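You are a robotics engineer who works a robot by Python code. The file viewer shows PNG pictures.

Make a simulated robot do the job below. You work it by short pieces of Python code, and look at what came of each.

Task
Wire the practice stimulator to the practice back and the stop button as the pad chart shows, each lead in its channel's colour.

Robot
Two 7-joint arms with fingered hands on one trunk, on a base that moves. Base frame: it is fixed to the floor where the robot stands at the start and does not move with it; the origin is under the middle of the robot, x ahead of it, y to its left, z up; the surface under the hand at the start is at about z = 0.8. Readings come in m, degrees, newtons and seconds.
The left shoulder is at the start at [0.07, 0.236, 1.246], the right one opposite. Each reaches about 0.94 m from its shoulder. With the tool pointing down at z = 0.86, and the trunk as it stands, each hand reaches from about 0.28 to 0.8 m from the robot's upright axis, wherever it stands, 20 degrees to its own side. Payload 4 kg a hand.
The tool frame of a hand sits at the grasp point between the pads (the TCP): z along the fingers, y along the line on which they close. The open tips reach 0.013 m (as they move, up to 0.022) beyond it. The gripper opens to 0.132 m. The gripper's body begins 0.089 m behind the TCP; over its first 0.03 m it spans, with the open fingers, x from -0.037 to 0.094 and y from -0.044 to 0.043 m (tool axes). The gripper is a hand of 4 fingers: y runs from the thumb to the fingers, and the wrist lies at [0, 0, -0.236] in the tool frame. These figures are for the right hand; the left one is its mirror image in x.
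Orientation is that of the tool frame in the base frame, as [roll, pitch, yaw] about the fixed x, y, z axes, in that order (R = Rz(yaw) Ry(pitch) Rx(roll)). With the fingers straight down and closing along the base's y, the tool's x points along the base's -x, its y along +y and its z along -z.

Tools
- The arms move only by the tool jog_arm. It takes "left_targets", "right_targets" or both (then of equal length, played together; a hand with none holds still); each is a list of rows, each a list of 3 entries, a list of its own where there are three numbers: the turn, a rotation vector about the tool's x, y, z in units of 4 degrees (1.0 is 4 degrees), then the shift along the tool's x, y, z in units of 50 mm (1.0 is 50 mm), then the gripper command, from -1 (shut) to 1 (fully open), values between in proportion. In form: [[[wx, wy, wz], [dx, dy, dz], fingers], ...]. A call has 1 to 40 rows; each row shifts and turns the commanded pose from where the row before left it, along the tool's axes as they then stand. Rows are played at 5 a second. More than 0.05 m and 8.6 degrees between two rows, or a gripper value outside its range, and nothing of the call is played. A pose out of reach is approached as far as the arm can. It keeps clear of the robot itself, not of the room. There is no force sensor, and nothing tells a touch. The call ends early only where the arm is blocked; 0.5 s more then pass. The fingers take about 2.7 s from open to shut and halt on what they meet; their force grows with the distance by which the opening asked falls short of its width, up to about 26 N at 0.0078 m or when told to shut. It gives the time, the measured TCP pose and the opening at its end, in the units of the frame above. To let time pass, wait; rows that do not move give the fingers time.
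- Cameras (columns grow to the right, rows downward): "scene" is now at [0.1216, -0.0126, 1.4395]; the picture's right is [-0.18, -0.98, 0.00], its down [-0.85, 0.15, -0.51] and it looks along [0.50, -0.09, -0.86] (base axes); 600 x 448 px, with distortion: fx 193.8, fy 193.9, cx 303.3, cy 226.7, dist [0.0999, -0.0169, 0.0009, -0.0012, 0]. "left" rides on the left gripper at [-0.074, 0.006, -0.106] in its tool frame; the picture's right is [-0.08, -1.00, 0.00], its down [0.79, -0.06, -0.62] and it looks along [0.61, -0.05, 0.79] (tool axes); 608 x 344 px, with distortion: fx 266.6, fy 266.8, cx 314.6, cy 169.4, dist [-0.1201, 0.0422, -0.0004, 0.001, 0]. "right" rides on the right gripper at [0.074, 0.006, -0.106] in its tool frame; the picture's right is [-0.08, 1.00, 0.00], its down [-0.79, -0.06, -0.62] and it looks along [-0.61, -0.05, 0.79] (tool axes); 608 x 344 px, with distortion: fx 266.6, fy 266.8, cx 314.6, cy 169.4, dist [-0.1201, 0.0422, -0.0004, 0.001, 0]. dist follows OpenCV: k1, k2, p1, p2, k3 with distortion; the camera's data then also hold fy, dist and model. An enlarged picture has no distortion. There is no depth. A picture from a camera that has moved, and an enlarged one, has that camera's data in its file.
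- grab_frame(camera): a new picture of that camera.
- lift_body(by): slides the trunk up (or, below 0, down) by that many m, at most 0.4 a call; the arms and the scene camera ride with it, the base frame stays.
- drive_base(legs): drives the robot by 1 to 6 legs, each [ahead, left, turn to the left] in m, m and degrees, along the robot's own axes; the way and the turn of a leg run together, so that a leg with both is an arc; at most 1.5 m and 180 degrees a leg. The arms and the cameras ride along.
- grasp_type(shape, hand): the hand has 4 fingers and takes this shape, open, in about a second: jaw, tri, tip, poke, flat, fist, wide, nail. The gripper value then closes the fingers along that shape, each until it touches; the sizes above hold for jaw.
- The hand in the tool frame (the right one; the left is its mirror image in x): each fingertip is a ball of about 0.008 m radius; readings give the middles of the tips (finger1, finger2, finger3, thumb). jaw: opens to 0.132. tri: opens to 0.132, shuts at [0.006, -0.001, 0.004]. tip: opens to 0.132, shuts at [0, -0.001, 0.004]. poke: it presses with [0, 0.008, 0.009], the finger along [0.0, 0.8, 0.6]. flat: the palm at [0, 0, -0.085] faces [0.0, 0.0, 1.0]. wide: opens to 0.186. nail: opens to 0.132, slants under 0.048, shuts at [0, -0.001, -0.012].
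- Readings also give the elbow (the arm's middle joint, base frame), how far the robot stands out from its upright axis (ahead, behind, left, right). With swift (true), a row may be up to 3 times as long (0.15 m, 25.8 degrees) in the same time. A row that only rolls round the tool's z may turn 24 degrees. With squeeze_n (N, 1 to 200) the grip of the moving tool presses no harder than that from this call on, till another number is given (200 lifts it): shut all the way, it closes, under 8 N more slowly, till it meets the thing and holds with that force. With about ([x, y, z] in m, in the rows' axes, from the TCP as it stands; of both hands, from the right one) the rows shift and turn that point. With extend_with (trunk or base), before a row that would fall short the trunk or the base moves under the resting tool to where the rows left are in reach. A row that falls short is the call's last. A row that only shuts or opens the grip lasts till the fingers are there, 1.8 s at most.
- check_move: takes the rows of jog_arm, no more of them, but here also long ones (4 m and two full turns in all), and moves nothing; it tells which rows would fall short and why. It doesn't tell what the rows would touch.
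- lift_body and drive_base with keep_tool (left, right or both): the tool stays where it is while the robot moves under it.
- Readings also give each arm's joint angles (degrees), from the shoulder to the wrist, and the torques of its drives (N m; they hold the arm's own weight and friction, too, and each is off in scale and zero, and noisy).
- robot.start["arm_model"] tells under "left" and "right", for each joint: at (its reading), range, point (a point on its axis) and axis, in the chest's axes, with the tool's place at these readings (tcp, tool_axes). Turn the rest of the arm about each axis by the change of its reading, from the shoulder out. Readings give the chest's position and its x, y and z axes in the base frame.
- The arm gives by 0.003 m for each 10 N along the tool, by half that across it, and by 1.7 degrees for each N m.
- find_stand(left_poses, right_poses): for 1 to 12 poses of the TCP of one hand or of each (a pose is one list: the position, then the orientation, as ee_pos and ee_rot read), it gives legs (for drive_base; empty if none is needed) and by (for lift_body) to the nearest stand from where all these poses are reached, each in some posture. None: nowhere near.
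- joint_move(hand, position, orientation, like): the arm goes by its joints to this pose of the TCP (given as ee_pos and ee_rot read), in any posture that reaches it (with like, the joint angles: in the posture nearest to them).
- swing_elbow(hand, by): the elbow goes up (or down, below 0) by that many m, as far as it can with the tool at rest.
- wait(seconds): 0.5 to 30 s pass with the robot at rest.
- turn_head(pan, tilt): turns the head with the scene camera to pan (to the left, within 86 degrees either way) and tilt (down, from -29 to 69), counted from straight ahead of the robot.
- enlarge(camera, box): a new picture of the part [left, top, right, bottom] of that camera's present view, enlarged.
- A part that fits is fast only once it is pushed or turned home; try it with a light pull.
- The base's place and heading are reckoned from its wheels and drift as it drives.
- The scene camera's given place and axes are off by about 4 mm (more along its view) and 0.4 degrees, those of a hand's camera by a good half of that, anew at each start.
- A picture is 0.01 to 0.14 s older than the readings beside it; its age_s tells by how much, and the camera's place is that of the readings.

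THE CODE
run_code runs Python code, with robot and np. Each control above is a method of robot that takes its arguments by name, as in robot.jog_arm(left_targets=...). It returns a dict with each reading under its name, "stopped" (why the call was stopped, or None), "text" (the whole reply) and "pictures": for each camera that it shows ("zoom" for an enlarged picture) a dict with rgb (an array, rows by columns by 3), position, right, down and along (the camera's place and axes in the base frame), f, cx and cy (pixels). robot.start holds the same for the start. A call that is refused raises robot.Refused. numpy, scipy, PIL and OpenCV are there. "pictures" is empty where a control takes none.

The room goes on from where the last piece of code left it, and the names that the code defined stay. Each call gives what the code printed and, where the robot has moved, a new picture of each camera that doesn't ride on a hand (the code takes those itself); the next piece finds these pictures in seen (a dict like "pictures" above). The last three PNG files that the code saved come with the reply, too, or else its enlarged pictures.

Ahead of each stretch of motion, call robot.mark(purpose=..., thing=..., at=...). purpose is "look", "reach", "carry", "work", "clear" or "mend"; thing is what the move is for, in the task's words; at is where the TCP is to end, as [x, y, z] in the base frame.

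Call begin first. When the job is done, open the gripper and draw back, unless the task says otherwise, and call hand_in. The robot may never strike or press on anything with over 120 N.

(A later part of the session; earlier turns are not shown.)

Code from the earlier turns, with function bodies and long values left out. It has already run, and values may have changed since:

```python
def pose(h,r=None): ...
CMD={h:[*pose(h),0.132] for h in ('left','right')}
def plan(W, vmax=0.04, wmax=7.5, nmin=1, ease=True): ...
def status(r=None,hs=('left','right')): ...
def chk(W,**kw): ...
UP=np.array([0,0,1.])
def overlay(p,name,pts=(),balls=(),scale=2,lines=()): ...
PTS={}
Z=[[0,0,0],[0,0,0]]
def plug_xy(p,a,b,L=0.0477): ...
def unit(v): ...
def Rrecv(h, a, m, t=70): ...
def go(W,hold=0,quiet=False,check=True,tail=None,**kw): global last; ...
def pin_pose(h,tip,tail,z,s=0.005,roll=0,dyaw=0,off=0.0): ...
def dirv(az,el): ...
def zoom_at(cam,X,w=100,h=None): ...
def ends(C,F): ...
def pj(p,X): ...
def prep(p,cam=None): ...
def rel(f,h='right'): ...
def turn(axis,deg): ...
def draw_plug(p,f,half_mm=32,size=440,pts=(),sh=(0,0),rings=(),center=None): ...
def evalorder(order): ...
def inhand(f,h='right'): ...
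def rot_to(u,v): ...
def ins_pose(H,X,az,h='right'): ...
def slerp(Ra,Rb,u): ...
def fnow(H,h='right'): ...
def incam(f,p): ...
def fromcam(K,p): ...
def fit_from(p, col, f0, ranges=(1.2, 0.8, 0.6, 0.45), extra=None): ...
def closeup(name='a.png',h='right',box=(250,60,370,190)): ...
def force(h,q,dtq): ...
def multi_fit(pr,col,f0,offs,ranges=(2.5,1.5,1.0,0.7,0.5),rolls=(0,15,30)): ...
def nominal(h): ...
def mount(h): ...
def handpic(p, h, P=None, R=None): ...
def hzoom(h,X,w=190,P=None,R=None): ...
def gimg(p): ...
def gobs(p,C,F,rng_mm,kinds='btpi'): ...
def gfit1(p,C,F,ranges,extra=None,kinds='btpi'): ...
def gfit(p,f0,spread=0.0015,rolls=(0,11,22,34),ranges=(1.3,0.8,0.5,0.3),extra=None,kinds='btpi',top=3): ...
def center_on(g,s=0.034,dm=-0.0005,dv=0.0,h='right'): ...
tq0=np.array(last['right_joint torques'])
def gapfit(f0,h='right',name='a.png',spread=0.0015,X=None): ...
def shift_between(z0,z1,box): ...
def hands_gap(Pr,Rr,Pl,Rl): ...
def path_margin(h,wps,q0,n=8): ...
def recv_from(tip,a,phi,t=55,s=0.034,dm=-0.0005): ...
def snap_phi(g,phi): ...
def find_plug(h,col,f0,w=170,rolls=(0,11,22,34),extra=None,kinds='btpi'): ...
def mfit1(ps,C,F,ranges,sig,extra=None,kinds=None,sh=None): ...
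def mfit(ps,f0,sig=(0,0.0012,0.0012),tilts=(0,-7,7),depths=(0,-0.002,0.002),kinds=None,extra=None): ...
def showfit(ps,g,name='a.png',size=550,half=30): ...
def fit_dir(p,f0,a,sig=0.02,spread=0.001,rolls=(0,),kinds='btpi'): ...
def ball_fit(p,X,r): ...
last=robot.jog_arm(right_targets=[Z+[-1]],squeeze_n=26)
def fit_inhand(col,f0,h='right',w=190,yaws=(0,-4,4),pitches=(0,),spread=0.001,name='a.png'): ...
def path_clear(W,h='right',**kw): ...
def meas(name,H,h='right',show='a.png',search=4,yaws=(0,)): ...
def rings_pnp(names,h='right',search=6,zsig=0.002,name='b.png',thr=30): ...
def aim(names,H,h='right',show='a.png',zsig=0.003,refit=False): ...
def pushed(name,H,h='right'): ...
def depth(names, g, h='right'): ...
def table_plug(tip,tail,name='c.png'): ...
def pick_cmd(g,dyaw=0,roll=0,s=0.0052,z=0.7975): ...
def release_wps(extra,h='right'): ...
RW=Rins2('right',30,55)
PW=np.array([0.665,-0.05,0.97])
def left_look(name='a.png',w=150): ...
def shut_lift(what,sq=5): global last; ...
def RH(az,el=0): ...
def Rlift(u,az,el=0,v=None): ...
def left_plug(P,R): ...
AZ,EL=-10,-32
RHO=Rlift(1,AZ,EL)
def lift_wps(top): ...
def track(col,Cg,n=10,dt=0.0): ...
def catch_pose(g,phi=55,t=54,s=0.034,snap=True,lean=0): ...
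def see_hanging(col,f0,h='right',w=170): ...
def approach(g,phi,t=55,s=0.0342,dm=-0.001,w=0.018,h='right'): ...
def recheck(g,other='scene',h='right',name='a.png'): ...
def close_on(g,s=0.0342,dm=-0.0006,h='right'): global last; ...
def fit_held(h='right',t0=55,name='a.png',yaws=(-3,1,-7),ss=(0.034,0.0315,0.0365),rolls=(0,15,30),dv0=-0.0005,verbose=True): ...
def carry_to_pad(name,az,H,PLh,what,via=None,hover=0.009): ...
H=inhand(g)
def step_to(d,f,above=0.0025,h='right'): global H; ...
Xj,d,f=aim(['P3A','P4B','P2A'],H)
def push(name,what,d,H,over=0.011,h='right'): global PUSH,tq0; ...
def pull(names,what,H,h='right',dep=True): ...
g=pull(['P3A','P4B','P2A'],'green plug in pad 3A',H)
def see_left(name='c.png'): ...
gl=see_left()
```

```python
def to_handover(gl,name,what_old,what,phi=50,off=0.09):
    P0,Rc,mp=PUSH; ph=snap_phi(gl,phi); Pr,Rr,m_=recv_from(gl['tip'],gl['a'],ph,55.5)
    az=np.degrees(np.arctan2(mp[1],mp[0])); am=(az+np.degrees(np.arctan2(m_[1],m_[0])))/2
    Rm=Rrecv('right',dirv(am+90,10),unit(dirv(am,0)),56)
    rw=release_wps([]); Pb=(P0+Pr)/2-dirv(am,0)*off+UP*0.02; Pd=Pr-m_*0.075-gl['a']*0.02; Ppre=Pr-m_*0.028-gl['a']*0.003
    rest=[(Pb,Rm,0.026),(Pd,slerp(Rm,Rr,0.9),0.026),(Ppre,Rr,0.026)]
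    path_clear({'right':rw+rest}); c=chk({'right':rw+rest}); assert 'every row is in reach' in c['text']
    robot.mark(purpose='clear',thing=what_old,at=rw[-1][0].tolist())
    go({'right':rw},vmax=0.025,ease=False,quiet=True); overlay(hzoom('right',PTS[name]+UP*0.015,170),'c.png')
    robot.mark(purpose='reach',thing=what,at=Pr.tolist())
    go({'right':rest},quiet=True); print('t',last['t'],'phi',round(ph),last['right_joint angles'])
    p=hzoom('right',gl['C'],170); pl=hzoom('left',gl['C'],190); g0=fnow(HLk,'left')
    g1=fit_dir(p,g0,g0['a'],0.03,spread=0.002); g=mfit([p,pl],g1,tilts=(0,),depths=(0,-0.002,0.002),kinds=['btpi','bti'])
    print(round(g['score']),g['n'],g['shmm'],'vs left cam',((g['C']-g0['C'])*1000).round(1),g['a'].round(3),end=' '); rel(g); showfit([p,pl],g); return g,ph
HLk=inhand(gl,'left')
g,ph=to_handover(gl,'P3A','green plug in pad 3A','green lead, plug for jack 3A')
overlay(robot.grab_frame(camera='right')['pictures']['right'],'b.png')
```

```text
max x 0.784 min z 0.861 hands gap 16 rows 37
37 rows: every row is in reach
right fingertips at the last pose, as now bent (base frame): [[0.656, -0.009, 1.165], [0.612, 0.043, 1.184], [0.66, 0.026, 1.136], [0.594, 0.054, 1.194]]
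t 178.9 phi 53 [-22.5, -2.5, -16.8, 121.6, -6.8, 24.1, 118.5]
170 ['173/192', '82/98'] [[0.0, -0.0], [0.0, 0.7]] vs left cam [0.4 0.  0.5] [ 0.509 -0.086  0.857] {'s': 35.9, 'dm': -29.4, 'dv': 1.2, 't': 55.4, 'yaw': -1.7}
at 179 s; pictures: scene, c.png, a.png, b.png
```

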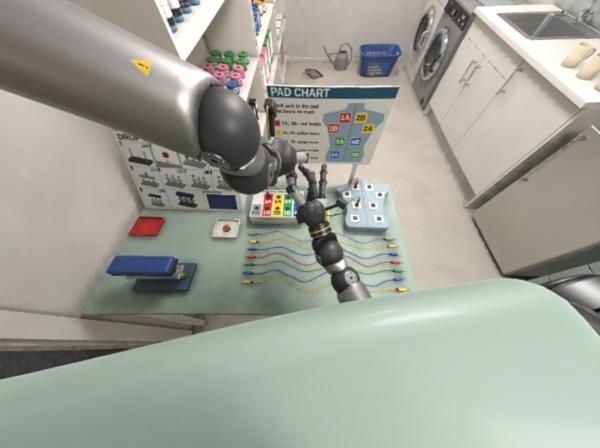

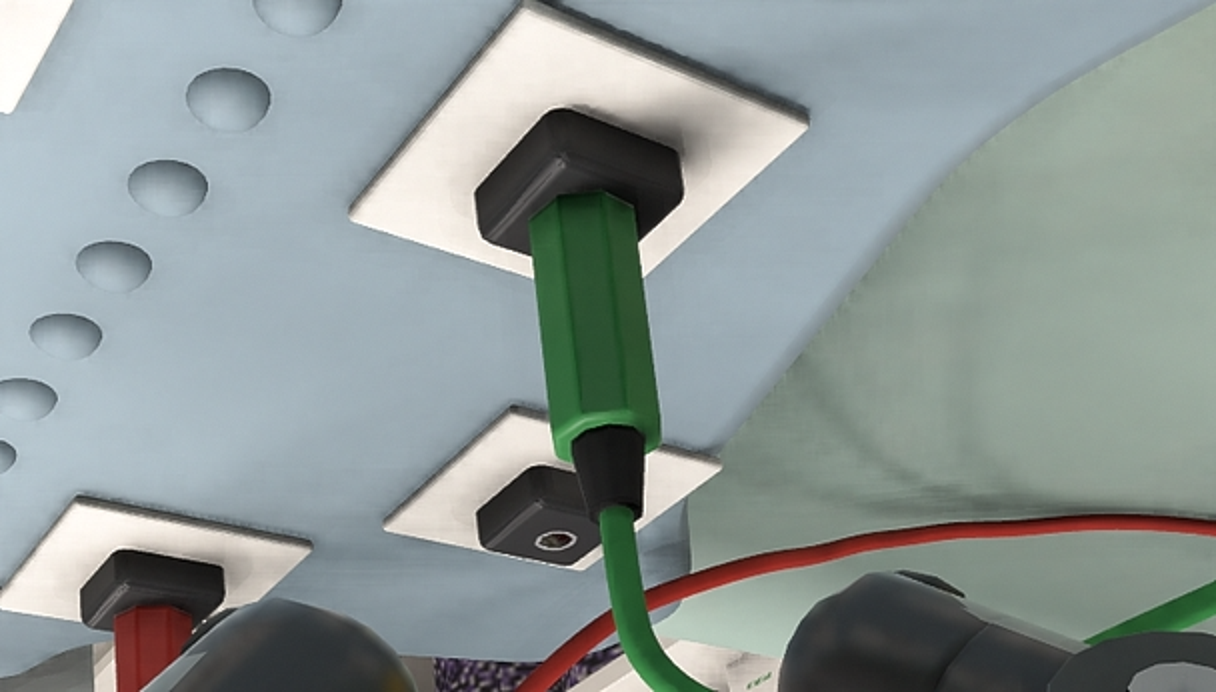

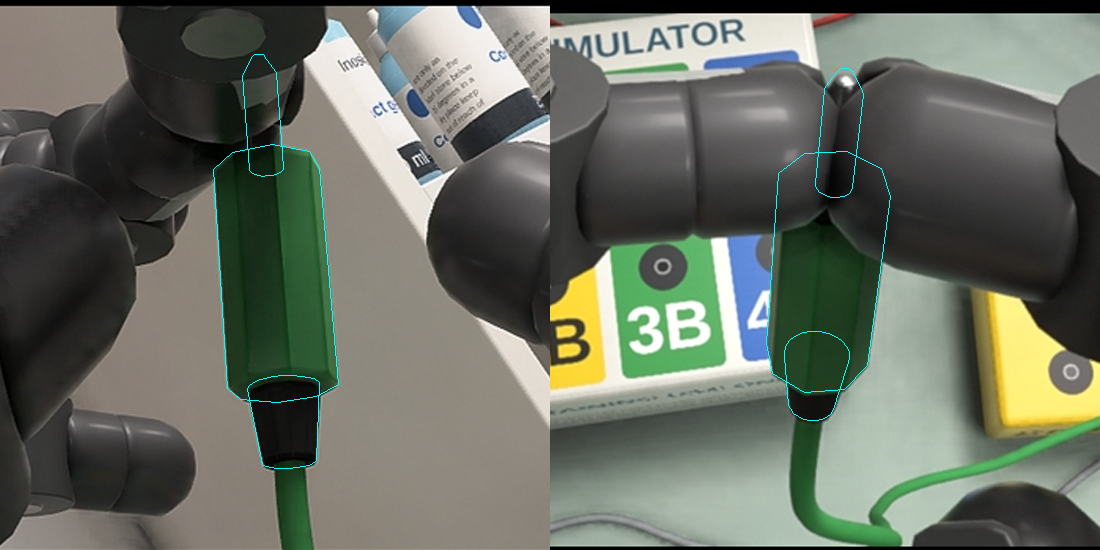

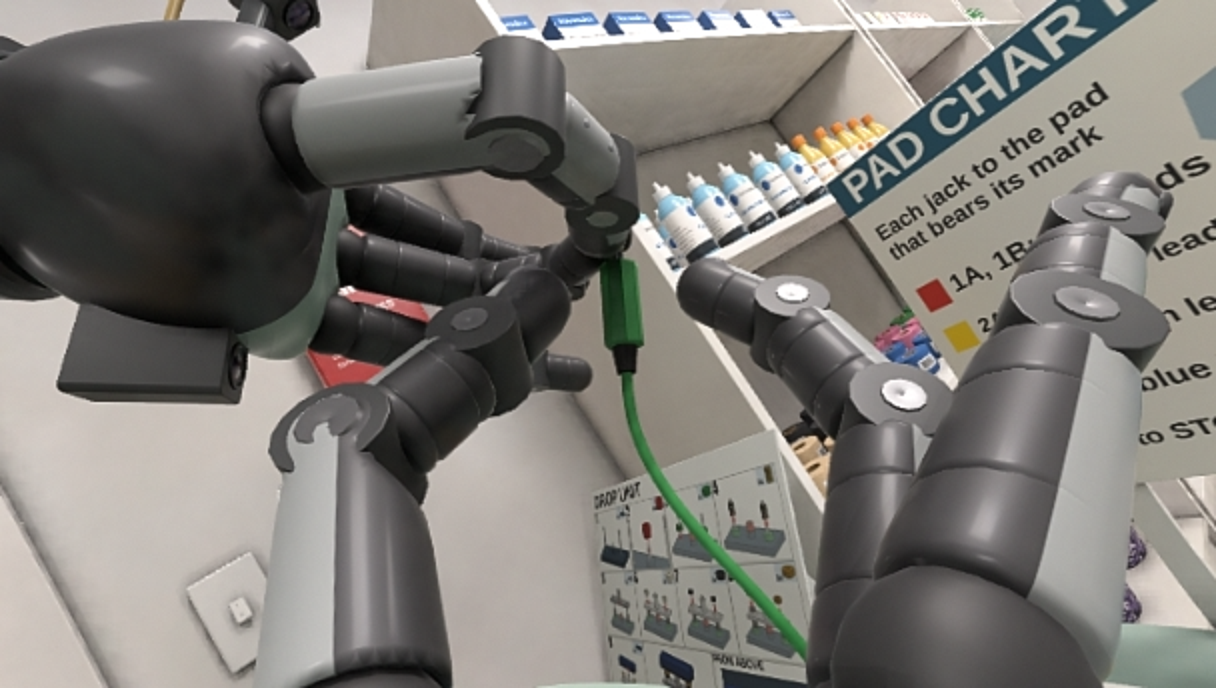

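```python
def handover_in(g,ph):
    Pr,Rr,m_=recv_from(g['tip'],g['a'],ph,55.5,0.0342,-0.001); P,R=pose('right'); Pc,Rc,_=CMD['right']
    go({'right':[(Pr+(Pc-P),(Rc@R.T)@Rr,0.018)]},vmax=0.011,quiet=True)
    p=hzoom('right',g['C'],190); pl=hzoom('left',g['C'],190); g0=fnow(HLk,'left')
    g1=fit_dir(p,dict(g,C=g0['C']),g['a'],0.02,spread=0.002,kinds='bti'); print('one cam',round(g1['score']),g1['n'],end=' '); rel(g1)
    g2=mfit([p,pl],g1,tilts=(0,),depths=(0,-0.002,0.002),kinds=['bti','bti']); print('two cams',round(g2['score']),g2['n'],g2['shmm'],end=' '); rel(g2); showfit([p,pl],g2); return g1,g2
g1,g2=handover_in(g,ph)
```

```text
one cam 113 b93/101 t35/36 p0/0 i32/34  {'s': 34.5, 'dm': -0.6, 'dv': 1.7, 't': 54.2, 'yaw': -0.2}
two cams 149 ['163/172', '59/94'] [[0.0, 0.0], [0.5, -0.1]] {'s': 34.4, 'dm': -0.4, 'dv': 1.7, 't': 55.0, 'yaw': -0.3}
at 180 s; pictures: scene, a.png
```

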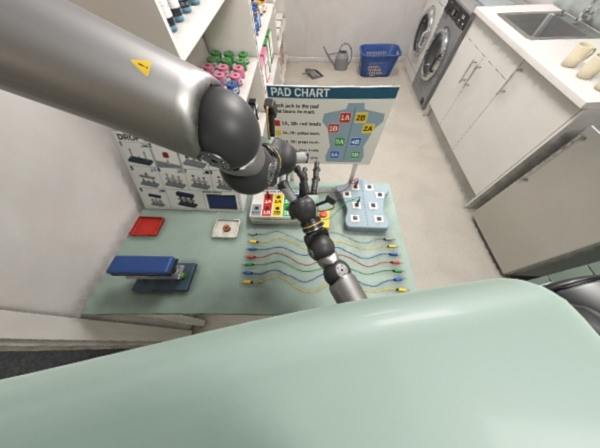

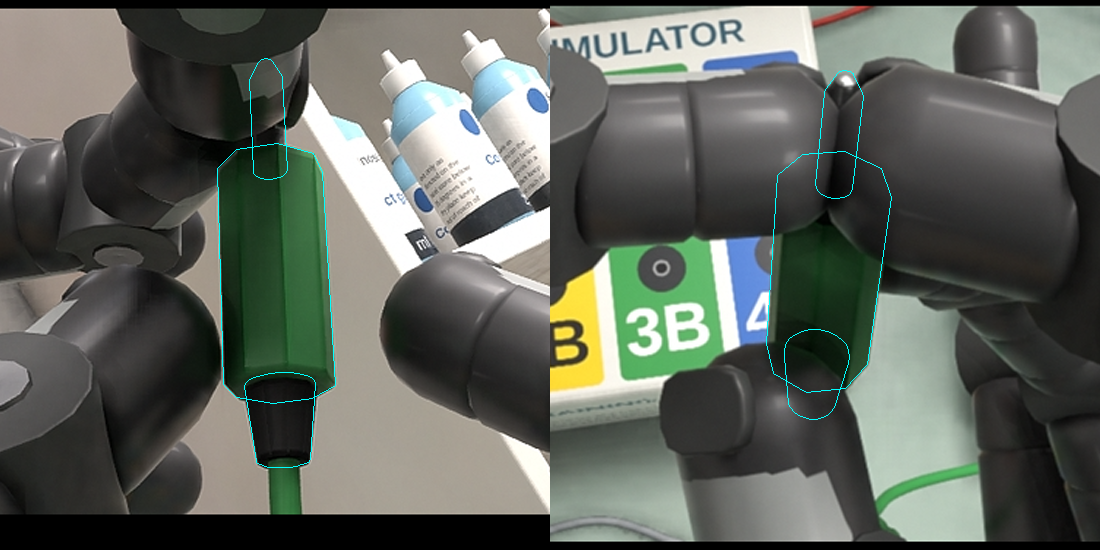

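```python
def close_on(g,s=0.0342,dm=-0.0006,dv=-0.0006,h='right'):
    global last
    d=center_on(g,s,dm,dv); Pc,Rc,w=CMD[h]; print('shift',(d*1000).round(1))
    rr=plan({h:[(Pc+d,Rc,w)]},nmin=1)[0][h+'_targets'] if np.linalg.norm(d)>0.0009 else []
    if rr: CMD[h][0]=Pc+d
    last=robot.jog_arm(**{h+'_targets':rr+[Z+[-1]]},squeeze_n=26); CMD[h][2]=0; print('t',last['t'],'w',last[h+'_grip_width'])
def left_release(what):
    Pl,Rl,_=CMD['left']; Pl2=Pl-Rl[:,2]*0.022-Rl[:,0]*0.014
    robot.mark(purpose='clear',thing=what,at=Pl2.tolist())
    go({'left':[(Pl,Rl,0.009),(Pl-Rl[:,2]*0.001,Rl,0.009),(Pl2,Rl,0.009)]},vmax=0.02,ease=False,quiet=True)
close_on(g2)
assert 0.007<last['right_grip_width']<0.011
left_release('green lead, handed to the right hand')
g=fit_held()
ps=prep(zoom_at('scene',np.array([0.45,0.24,0.805]),100)); overlay(ps,'b.png')
```

```text
shift [-1.6  1.   1.3]
t 181.5 w 0.0079
99 b71/84 t36/36 p21/52 i33/34  {'s': 33.5, 'dm': 0.4, 'dv': -1.3, 't': 55.4, 'yaw': -2.5}
at 184 s; pictures: scene, a.png, b.png
```

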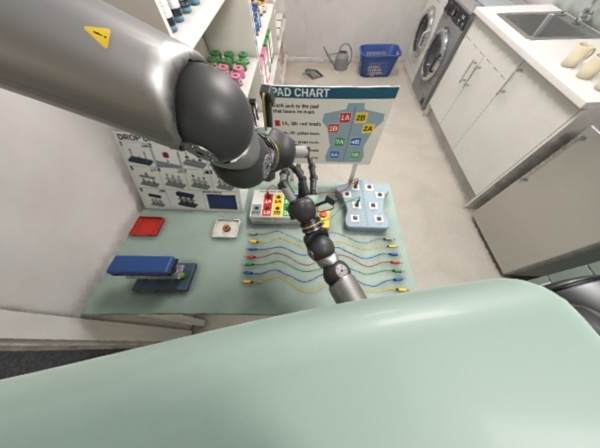

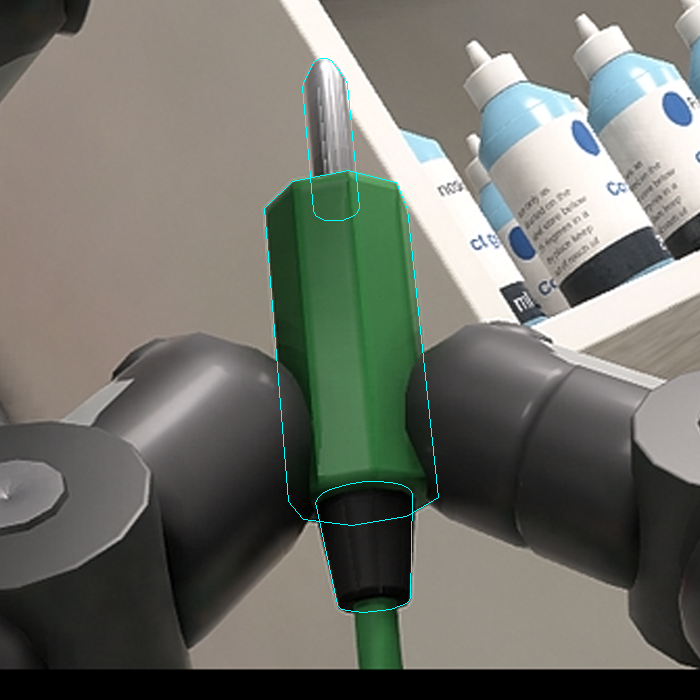

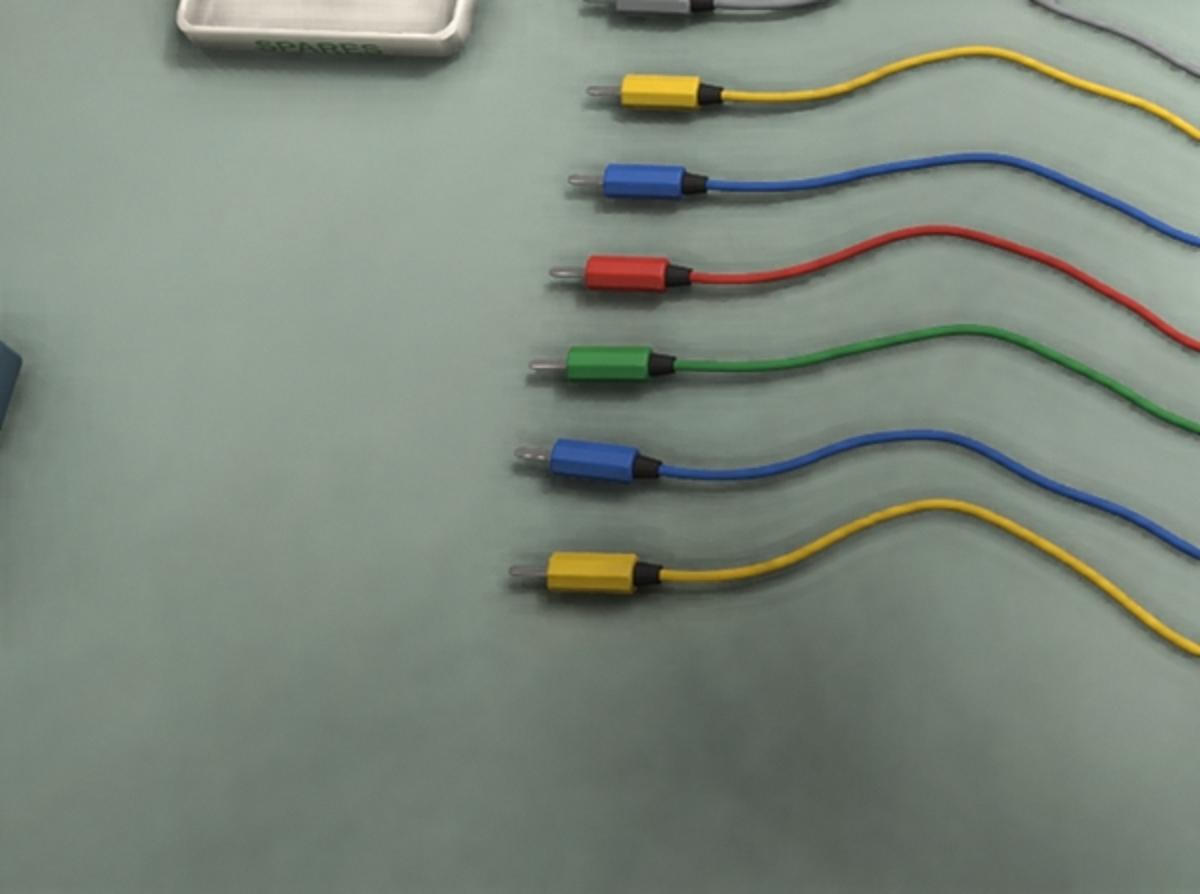

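```python
tipN,tailN=plug_xy(ps,(509,572),(662,574)); print(tipN,tailN)
def carry_to_jack(name,az,H,what,lay,nxt,hover=0.009,roll=-2,run=True):
    PJ,RJ=ins_pose(H,PTS[name]+UP*hover,az); Pc,Rc,_=CMD['right']; Pl,Rl,wl=CMD['left']
    am=(90-az+50)/2; Rm=Rrecv('right',dirv(am+90,10),dirv(am,0),56)
    rw=[(Pc+[0.02,-0.025,-0.025],slerp(Rc,Rm,0.25),0),(np.array([0.5*(Pc[0]+lay[0][0])-0.01,0.5*(Pc[1]+lay[0][1])-0.03,1.12]),Rm,0)]+[(np.array(p,float),RJ,0) for p in lay]+[(PJ+[0.003,0,0.035],RJ,0),(PJ,RJ,0)]
    if nxt is not None:
        Ph,Rh=pin_pose('left',nxt[0].copy(),nxt[1].copy(),0.835,roll=roll)
        lw=[(Pl+[-0.02,0.05,0.02],slerp(Rl,Rh,0.12),wl),(np.array([max(0.52,Ph[0]),0.21,1.10]),slerp(Rl,Rh,0.7),wl),(Ph+[0.02,-0.005,0.11],Rh,wl)]
        n=len(rw)-len(lw); lw+=[(Ph+(lw[2][0]-Ph)*(1-(k+1)/n)**2,Rh,wl) for k in range(n)]
    else:
        lw=[(Pl+(PARK-Pl)*min(1,(k+1)/3),slerp(Rl,RPARK,min(1,(k+1)/3)),wl) for k in range(len(rw))]
    W={'right':rw,'left':lw}; path_clear(W)
    if not run: chk(W); return W
    robot.mark(purpose='carry',thing=what,at=PJ.tolist()); go(W,quiet=True); print('t',last['t'],'q',last['right_joint angles'],last['left_joint angles'])
H=inhand(g)
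carry_to_jack('J3A',50,H,'green lead, plug for jack 3A',[(0.84,0.12,1.04),(0.84,0.13,0.965)],(tipN,tailN))
Xj,d,f=aim(['J3A','J4A','J2B','J2A'],H,refit=True)
overlay(robot.grab_frame(camera='right')['pictures']['right'],'c.png')
```

```text
[0.4117 0.2592 0.8055] [0.4133 0.2115 0.8055]
max x 0.868 min z 0.888 hands gap 38 rows 39
t 193.0 q [81.1, 24.5, -111.2, 81.0, -31.7, -18.1, 24.2] [83.7, 35.9, -125.3, 117.5, -57.3, -20.2, -23.6]
J3A 73 [1.4 0.  0. ]; J4A 90 [ 1.1 -1.5  0. ]; J2B 90 [-0.8  1.7  0. ]; J2A 90 [1.3 1.6 0. ]; 
 offset mm [-1.9 -2.4  3.1] +- [0.1 0.1 0.1] yaw -0.16 rms 0.48
87 b68/84 t34/35 p22/50 i21/34  {'s': 34.7, 'dm': -1.1, 'dv': -1.0, 't': 55.4, 'yaw': -2.9}
tip->ring mm [-4.5 -1.6 -5.2] tilt 0.3
at 193 s; pictures: scene, b.png, a.png, c.png
```

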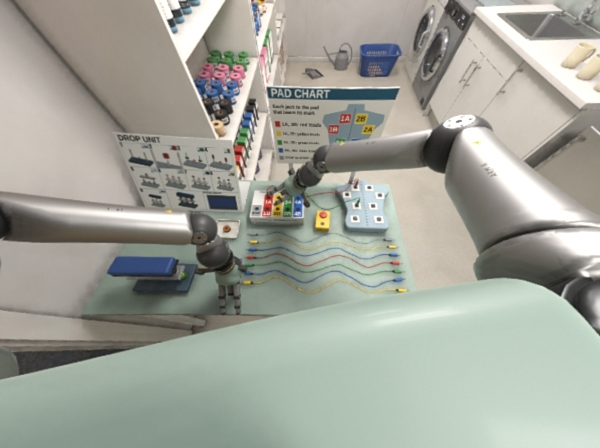

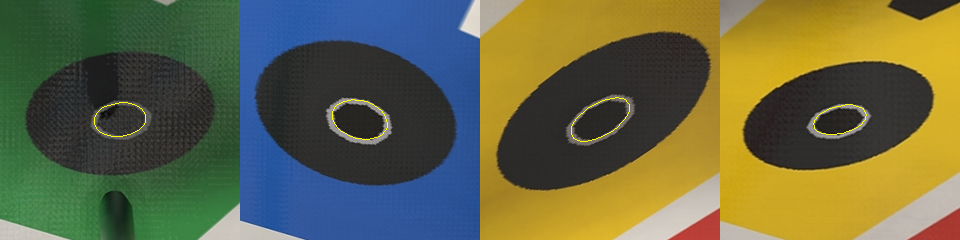

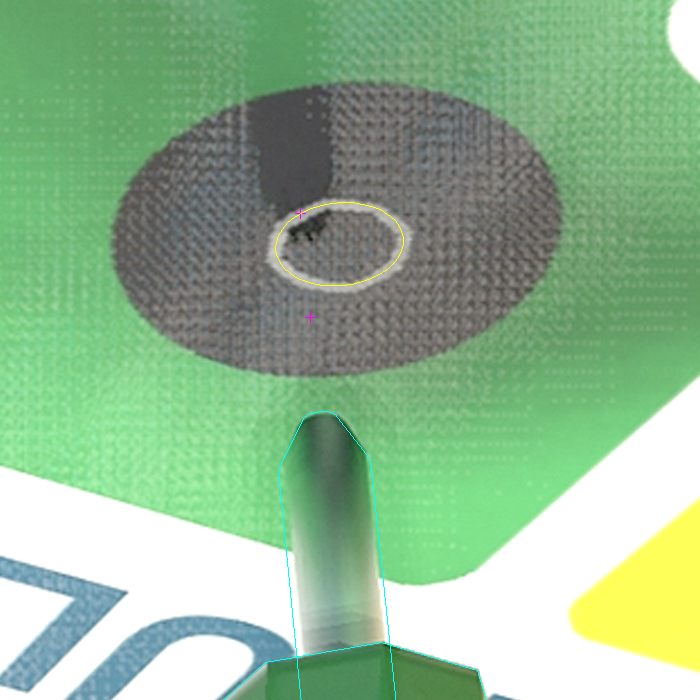

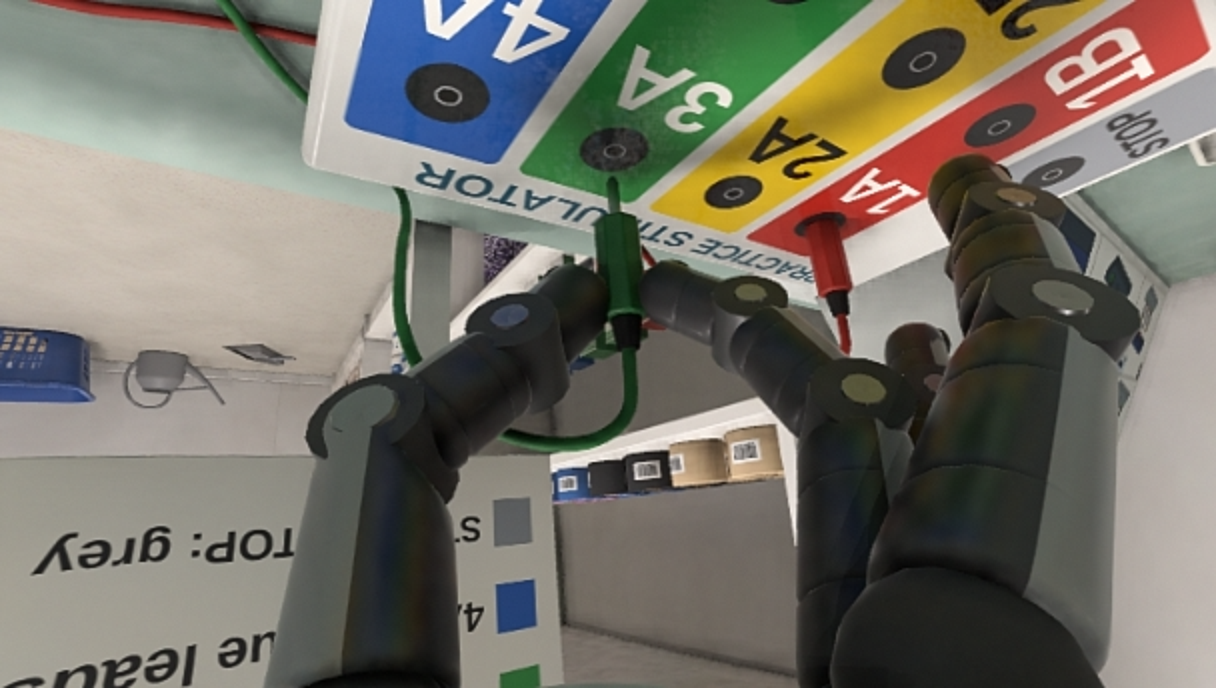

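```python
for k in PTS:
    if k[0]=='J': PTS[k]=PTS[k]+[-0.001,-0.0018,0.0027]
    elif k[0]=='P' and k!='PSTOP': PTS[k]=PTS[k]+[-0.0017,-0.0017,0.0018]
def deepen(f,mm,h='right'):
    # move a fitted plug along the hand camera's line of sight
    P,R=pose(h); o=P+R@mount(h)[0]; v=unit(f['tip']-o)*mm/1000; g=dict(f)
    for k in ('C','tip','tail'): g[k]=f[k]+v
    return g
f=deepen(f,0.8); step_to(Xj-f['tip'],f)
Xj,d,f=aim(['J3A','J4A','J2B','J2A'],H)
```

```text
J3A 65 [-2.1 -1.1  0. ]; J4A 90 [-2.4 -0.4  0. ]; J2B 90 [-0.9 -1.8  0. ]; J2A 90 [-1.9 -2.1  0. ]; 
 offset mm [-0.4  0.1 -1.5] +- [0.1 0.1 0.1] yaw -0.23 rms 0.51
tip->ring mm [-0.5 -0.9 -2. ] tilt 0.3
at 194 s; pictures: scene, b.png, a.png
```

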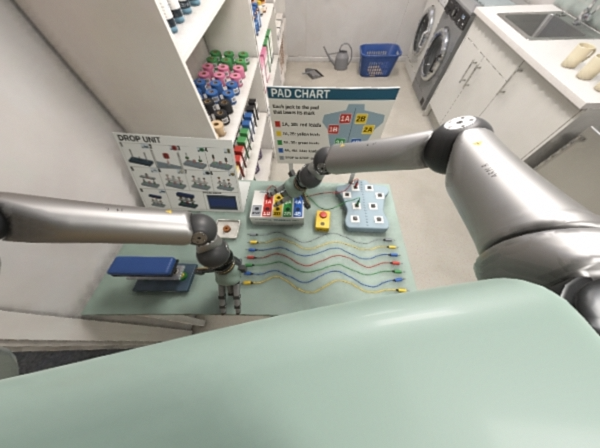

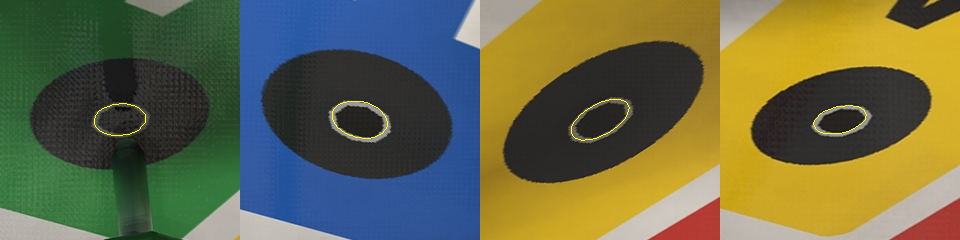

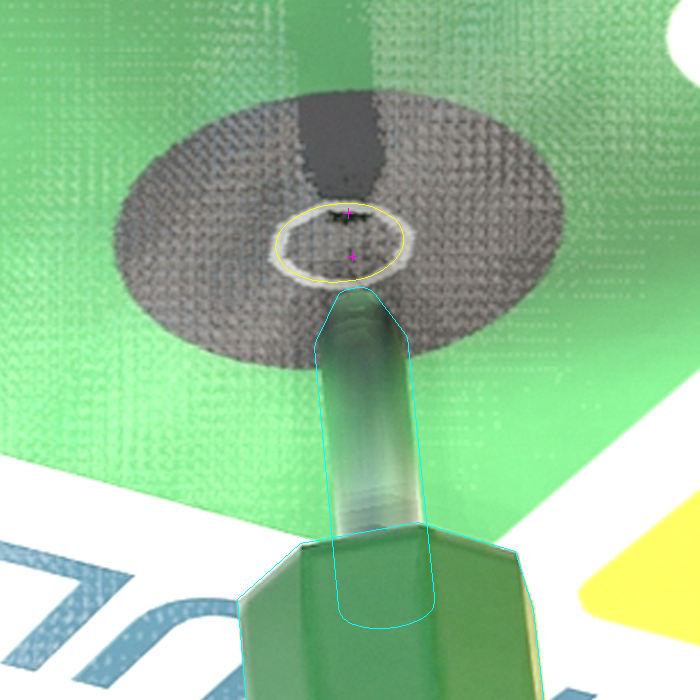

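```python
g=push('J3A','green plug into jack 3A',d,H,over=0.012)
e=depth(['J3A','J4A','J2B','J2A'],g)
if abs(e[2])<0.0008:
    g=pull(['J3A','J4A','J2B','J2A'],'green plug in jack 3A',H)
    gN=table_plug(tipN,tailN)
```

```text
t 195.5 err [5.2 3.1 8.7] force [ -2.3   0.9 -15. ] w 0.0076
63 b66/69 t32/36 p0/0 i29/34  [ 0.035 -0.006 -0.999] {'s': 32.7, 'dm': -2.0, 'dv': -1.4, 't': 56.1, 'yaw': -4.2}
J4A 90 [0.5 1.4 0. ]; J2B 80 [1.  1.4 0. ]; J2A 90 [0.7 0.8 0. ]; 
 offset mm [ 0.8  1.4 -0.2] +- [0.2 0.1 0.1] yaw -0.21 rms 0.51
body face above the jack top, mm [ 0.5  0.5 -0.2]
t 196.5 err [ 2.4  0.  -3.3] force [-2.1 -1.6  3.9] w 0.007
63 b63/80 t27/36 p0/0 i30/40  [ 0.003 -0.023 -1.   ] {'s': 34.3, 'dm': -2.9, 'dv': -1.1, 't': 54.9, 'yaw': -3.8}
J4A 90 [1.  0.5 0. ]; J2B 90 [0.9 0.8 0. ]; J2A 90 [0.8 0.6 0. ]; 
 offset mm [0.8 0.5 0.1] +- [0.2 0.1 0.1] yaw 0.01 rms 0.36
body face above the jack top, mm [-0.2  0.  -0.2]
table plug 102 b83/90 t18/18 p28/45 i35/35  tip [0.4118 0.2597 0.807 ] a [-0.02   1.     0.022]
at 197 s; pictures: scene, a.png, b.png, c.png
```

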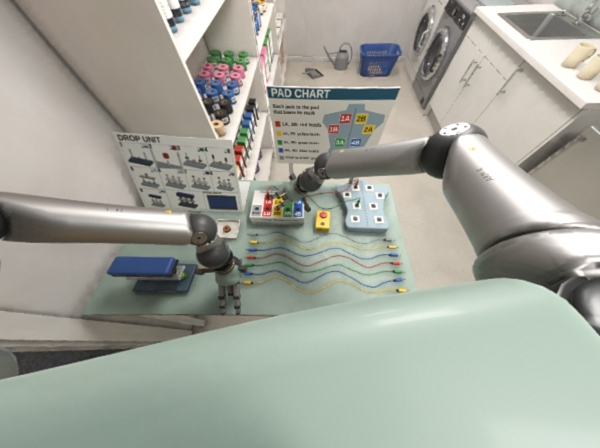

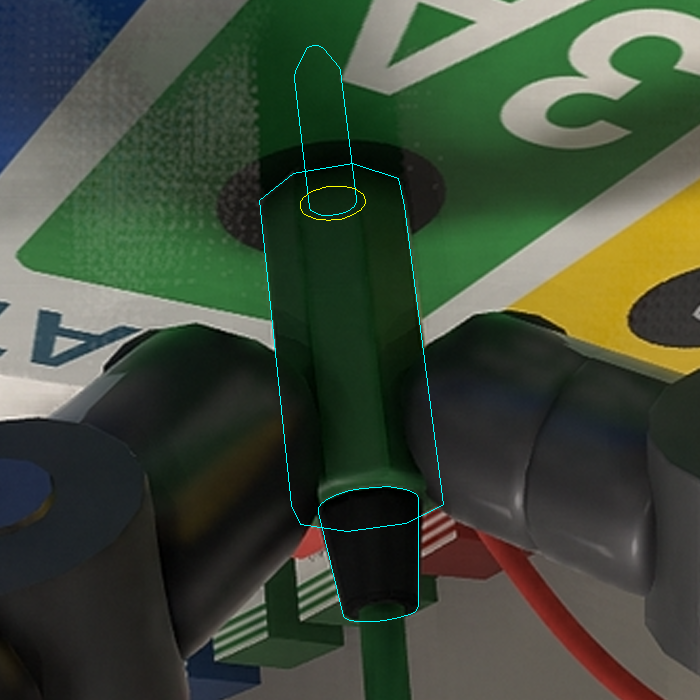

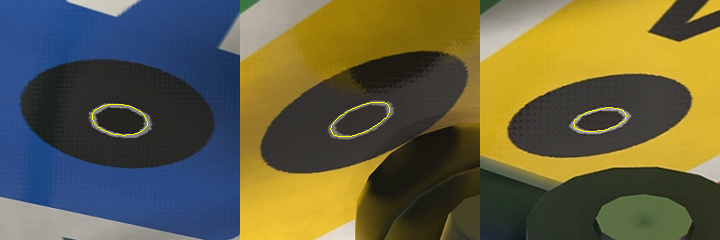

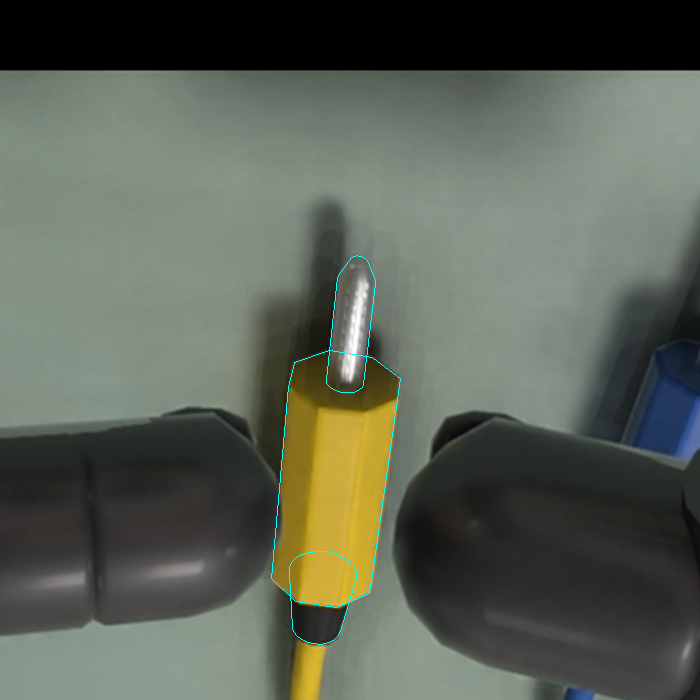

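```python
def release_and_pick(gN,what,dyaw=0,roll=-1,via=()):
    Pk,Rk=pick_cmd(gN,dyaw=dyaw,roll=roll); Pl,Rl,wl=CMD['left']
    rw=release_wps([(np.array(p,float),slerp(PUSH[1],RW,0.5),0.024) for p in via]+[(PW,RW,0.024)])
    lw=[(Pl,Rl,wl)]*(len(rw)-2)+[(np.r_[Pk[:2],0.822],Rk,wl),(Pk,Rk,wl)]
    robot.mark(purpose='clear',thing=what,at=PW.tolist())
    go({'right':rw,'left':lw},vmax=0.03,quiet=True); status(hs=['left']); left_look()
release_and_pick(gN,'green plug in jack 3A',dyaw=8)
overlay(zoom_at('scene',np.array([0.78,0.0,0.85]),170),'c.png')
```

```text
t 199.2 stopped None chest [0.1046, -0.001, 1.3537]
left [0.413  0.2534 0.8   ] err mm [-1.   1.7  2.5] deg [ 0.1 -0.1  0.2] w 0.0086 q [78.4, 34.9, -125.5, 112.3, -53.4, -23.0, -20.7]
    tips [[-22.9, 102.3, -12.0], [0.5, 11.6, -11.3], [23.1, 103.3, -12.1], [-0.3, -13.7, -12.8]] tq [13.76, -0.01, 5.56, 2.5, 0.28, 0.03, -0.2]
at 199 s; pictures: scene, a.png, c.png
```

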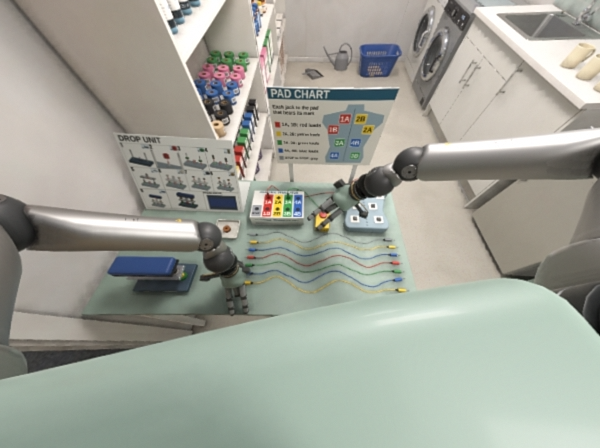

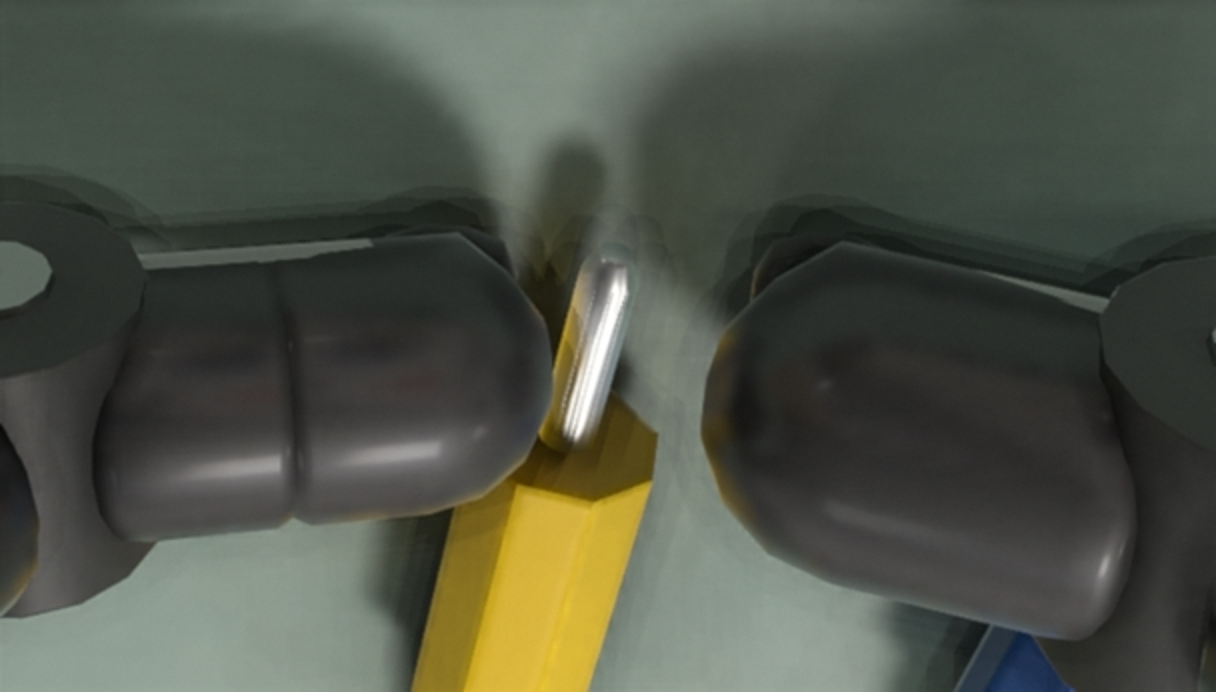

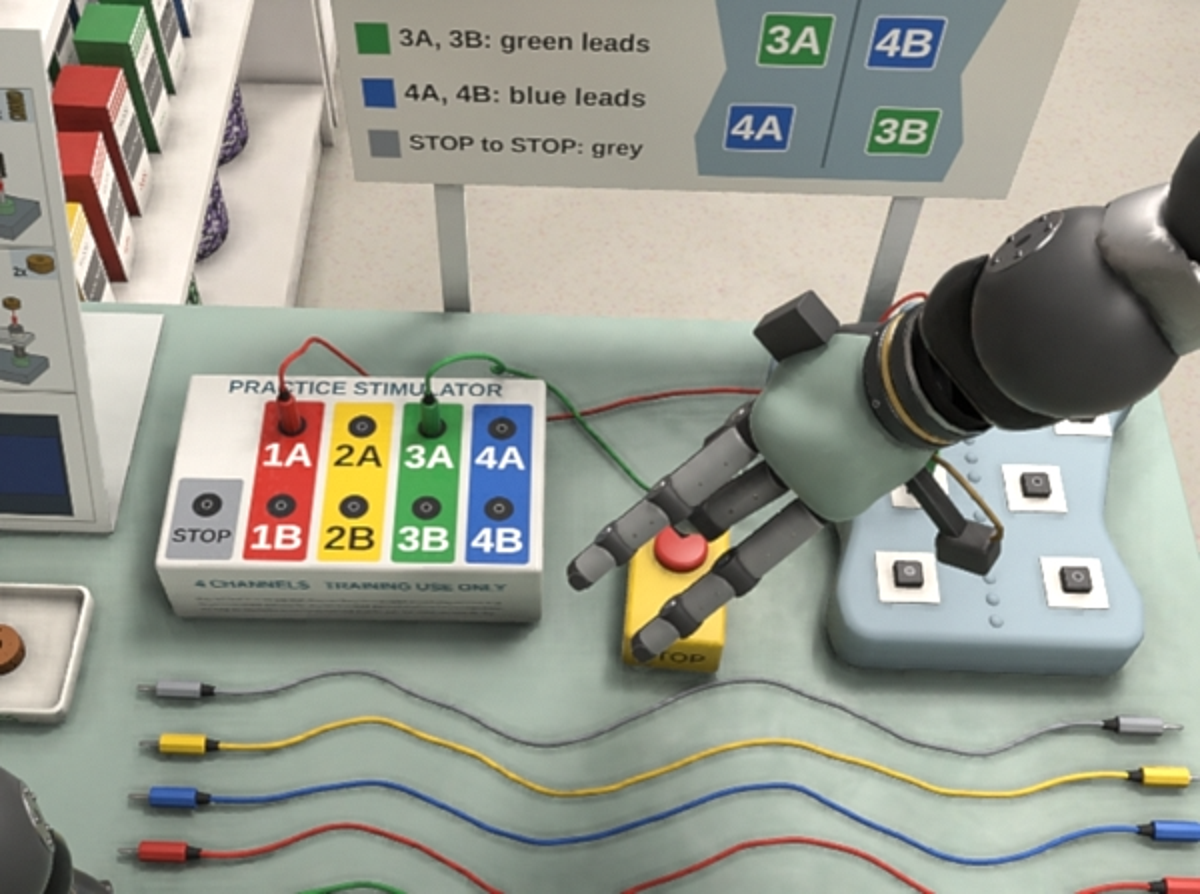

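```python
shut_lift('yellow lead for 2A')
```

```text
t 200.7 stopped None chest [0.1049, -0.001, 1.3536]
left [0.4116 0.2537 0.7986] err mm [-2.4  2.   1.1] deg [0.1 0.3 0.3] w 0.0 q [78.3, 34.8, -125.5, 112.1, -53.4, -22.8, -20.8]
    tips [[-22.4, 96.3, -7.3], [0.2, 6.3, -10.2], [22.9, 95.4, -5.6], [0.1, -9.0, -13.1]] tq [15.33, -0.73, 5.92, 2.83, -0.08, -0.08, -0.1]
t 202.1 stopped None chest [0.1049, -0.0009, 1.3536]
left [0.4124 0.2526 0.831 ] err mm [-1.6  0.9  1.5] deg [0.1 0.2 0.3] w 0.0 q [81.8, 36.4, -123.9, 116.8, -57.4, -21.6, -17.4]
    tips [[-23.7, 89.5, -3.5], [0.2, 6.3, -10.2], [23.3, 89.6, -2.9], [0.1, -9.0, -13.1]] tq [15.47, -0.39, 6.35, 3.05, -0.27, 0.07, -0.13]
at 202 s; pictures: scene, b.png, a.png
```

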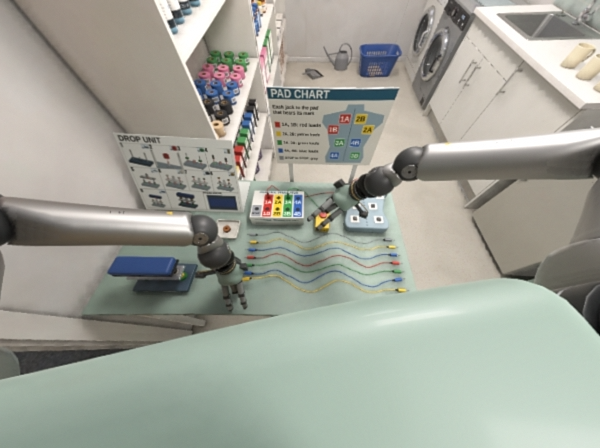

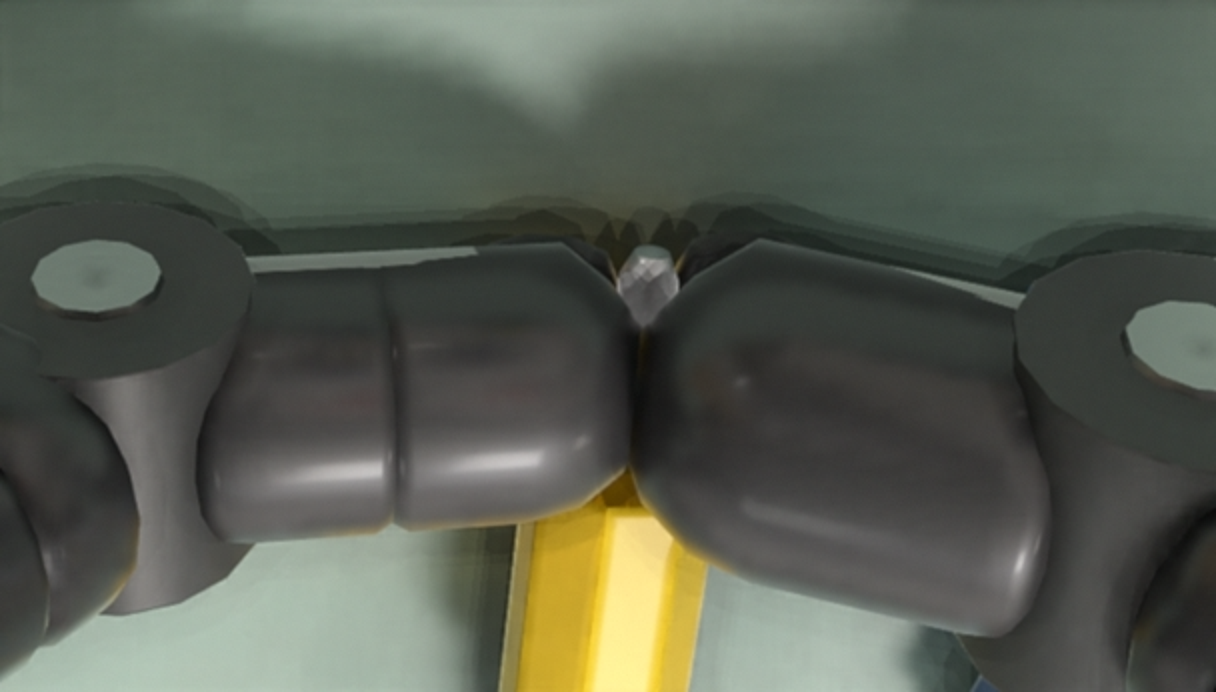

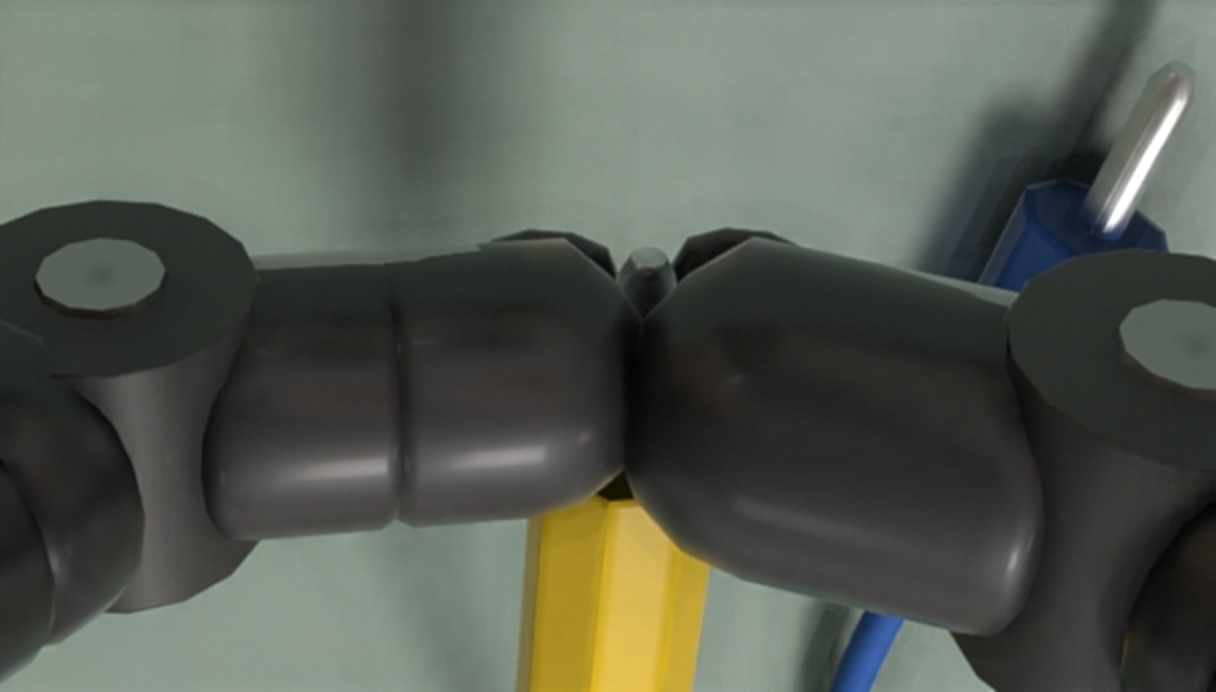

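```python
def lift(what,top=(0.568,0.04,1.458)):
    Pl,Rl,_=CMD['left']; top=np.array(top); a=np.array([0.585,0.075,1.39])
    w=[(Pl+[0.35*(0.58-Pl[0]),-0.03,0.12],Rlift(0.12,AZ,EL,0.05),0),(np.array([max(0.56,Pl[0]),0.15,1.15]),Rlift(0.6,AZ,EL,0.55),0),(np.array([0.587,0.09,1.335]),RHO,0),(a,RHO,0)]
    w+=[(a+(top-a)*u,RHO,0) for u in (0.25,0.47,0.66,0.82,0.93,1.0)]
    robot.mark(purpose='carry',thing=what,at=top.tolist())
    go({'left':w},squeeze_n=12,quiet=True); print('t',last['t'],last['left_joint angles'])
    global HANG
    HANG=top+[-0.040,0.009,-0.611]; left_look('b.png',w=220)
    ps=prep(zoom_at('scene',HANG,100)); overlay(ps,'a.png',pts=[HANG]); return ps
ps=lift('yellow lead for 2A')
```

```text
t 208.7 [154.5, 20.0, -92.0, 122.8, -68.0, 2.9, -87.8]
at 209 s; pictures: scene, b.png, a.png
```

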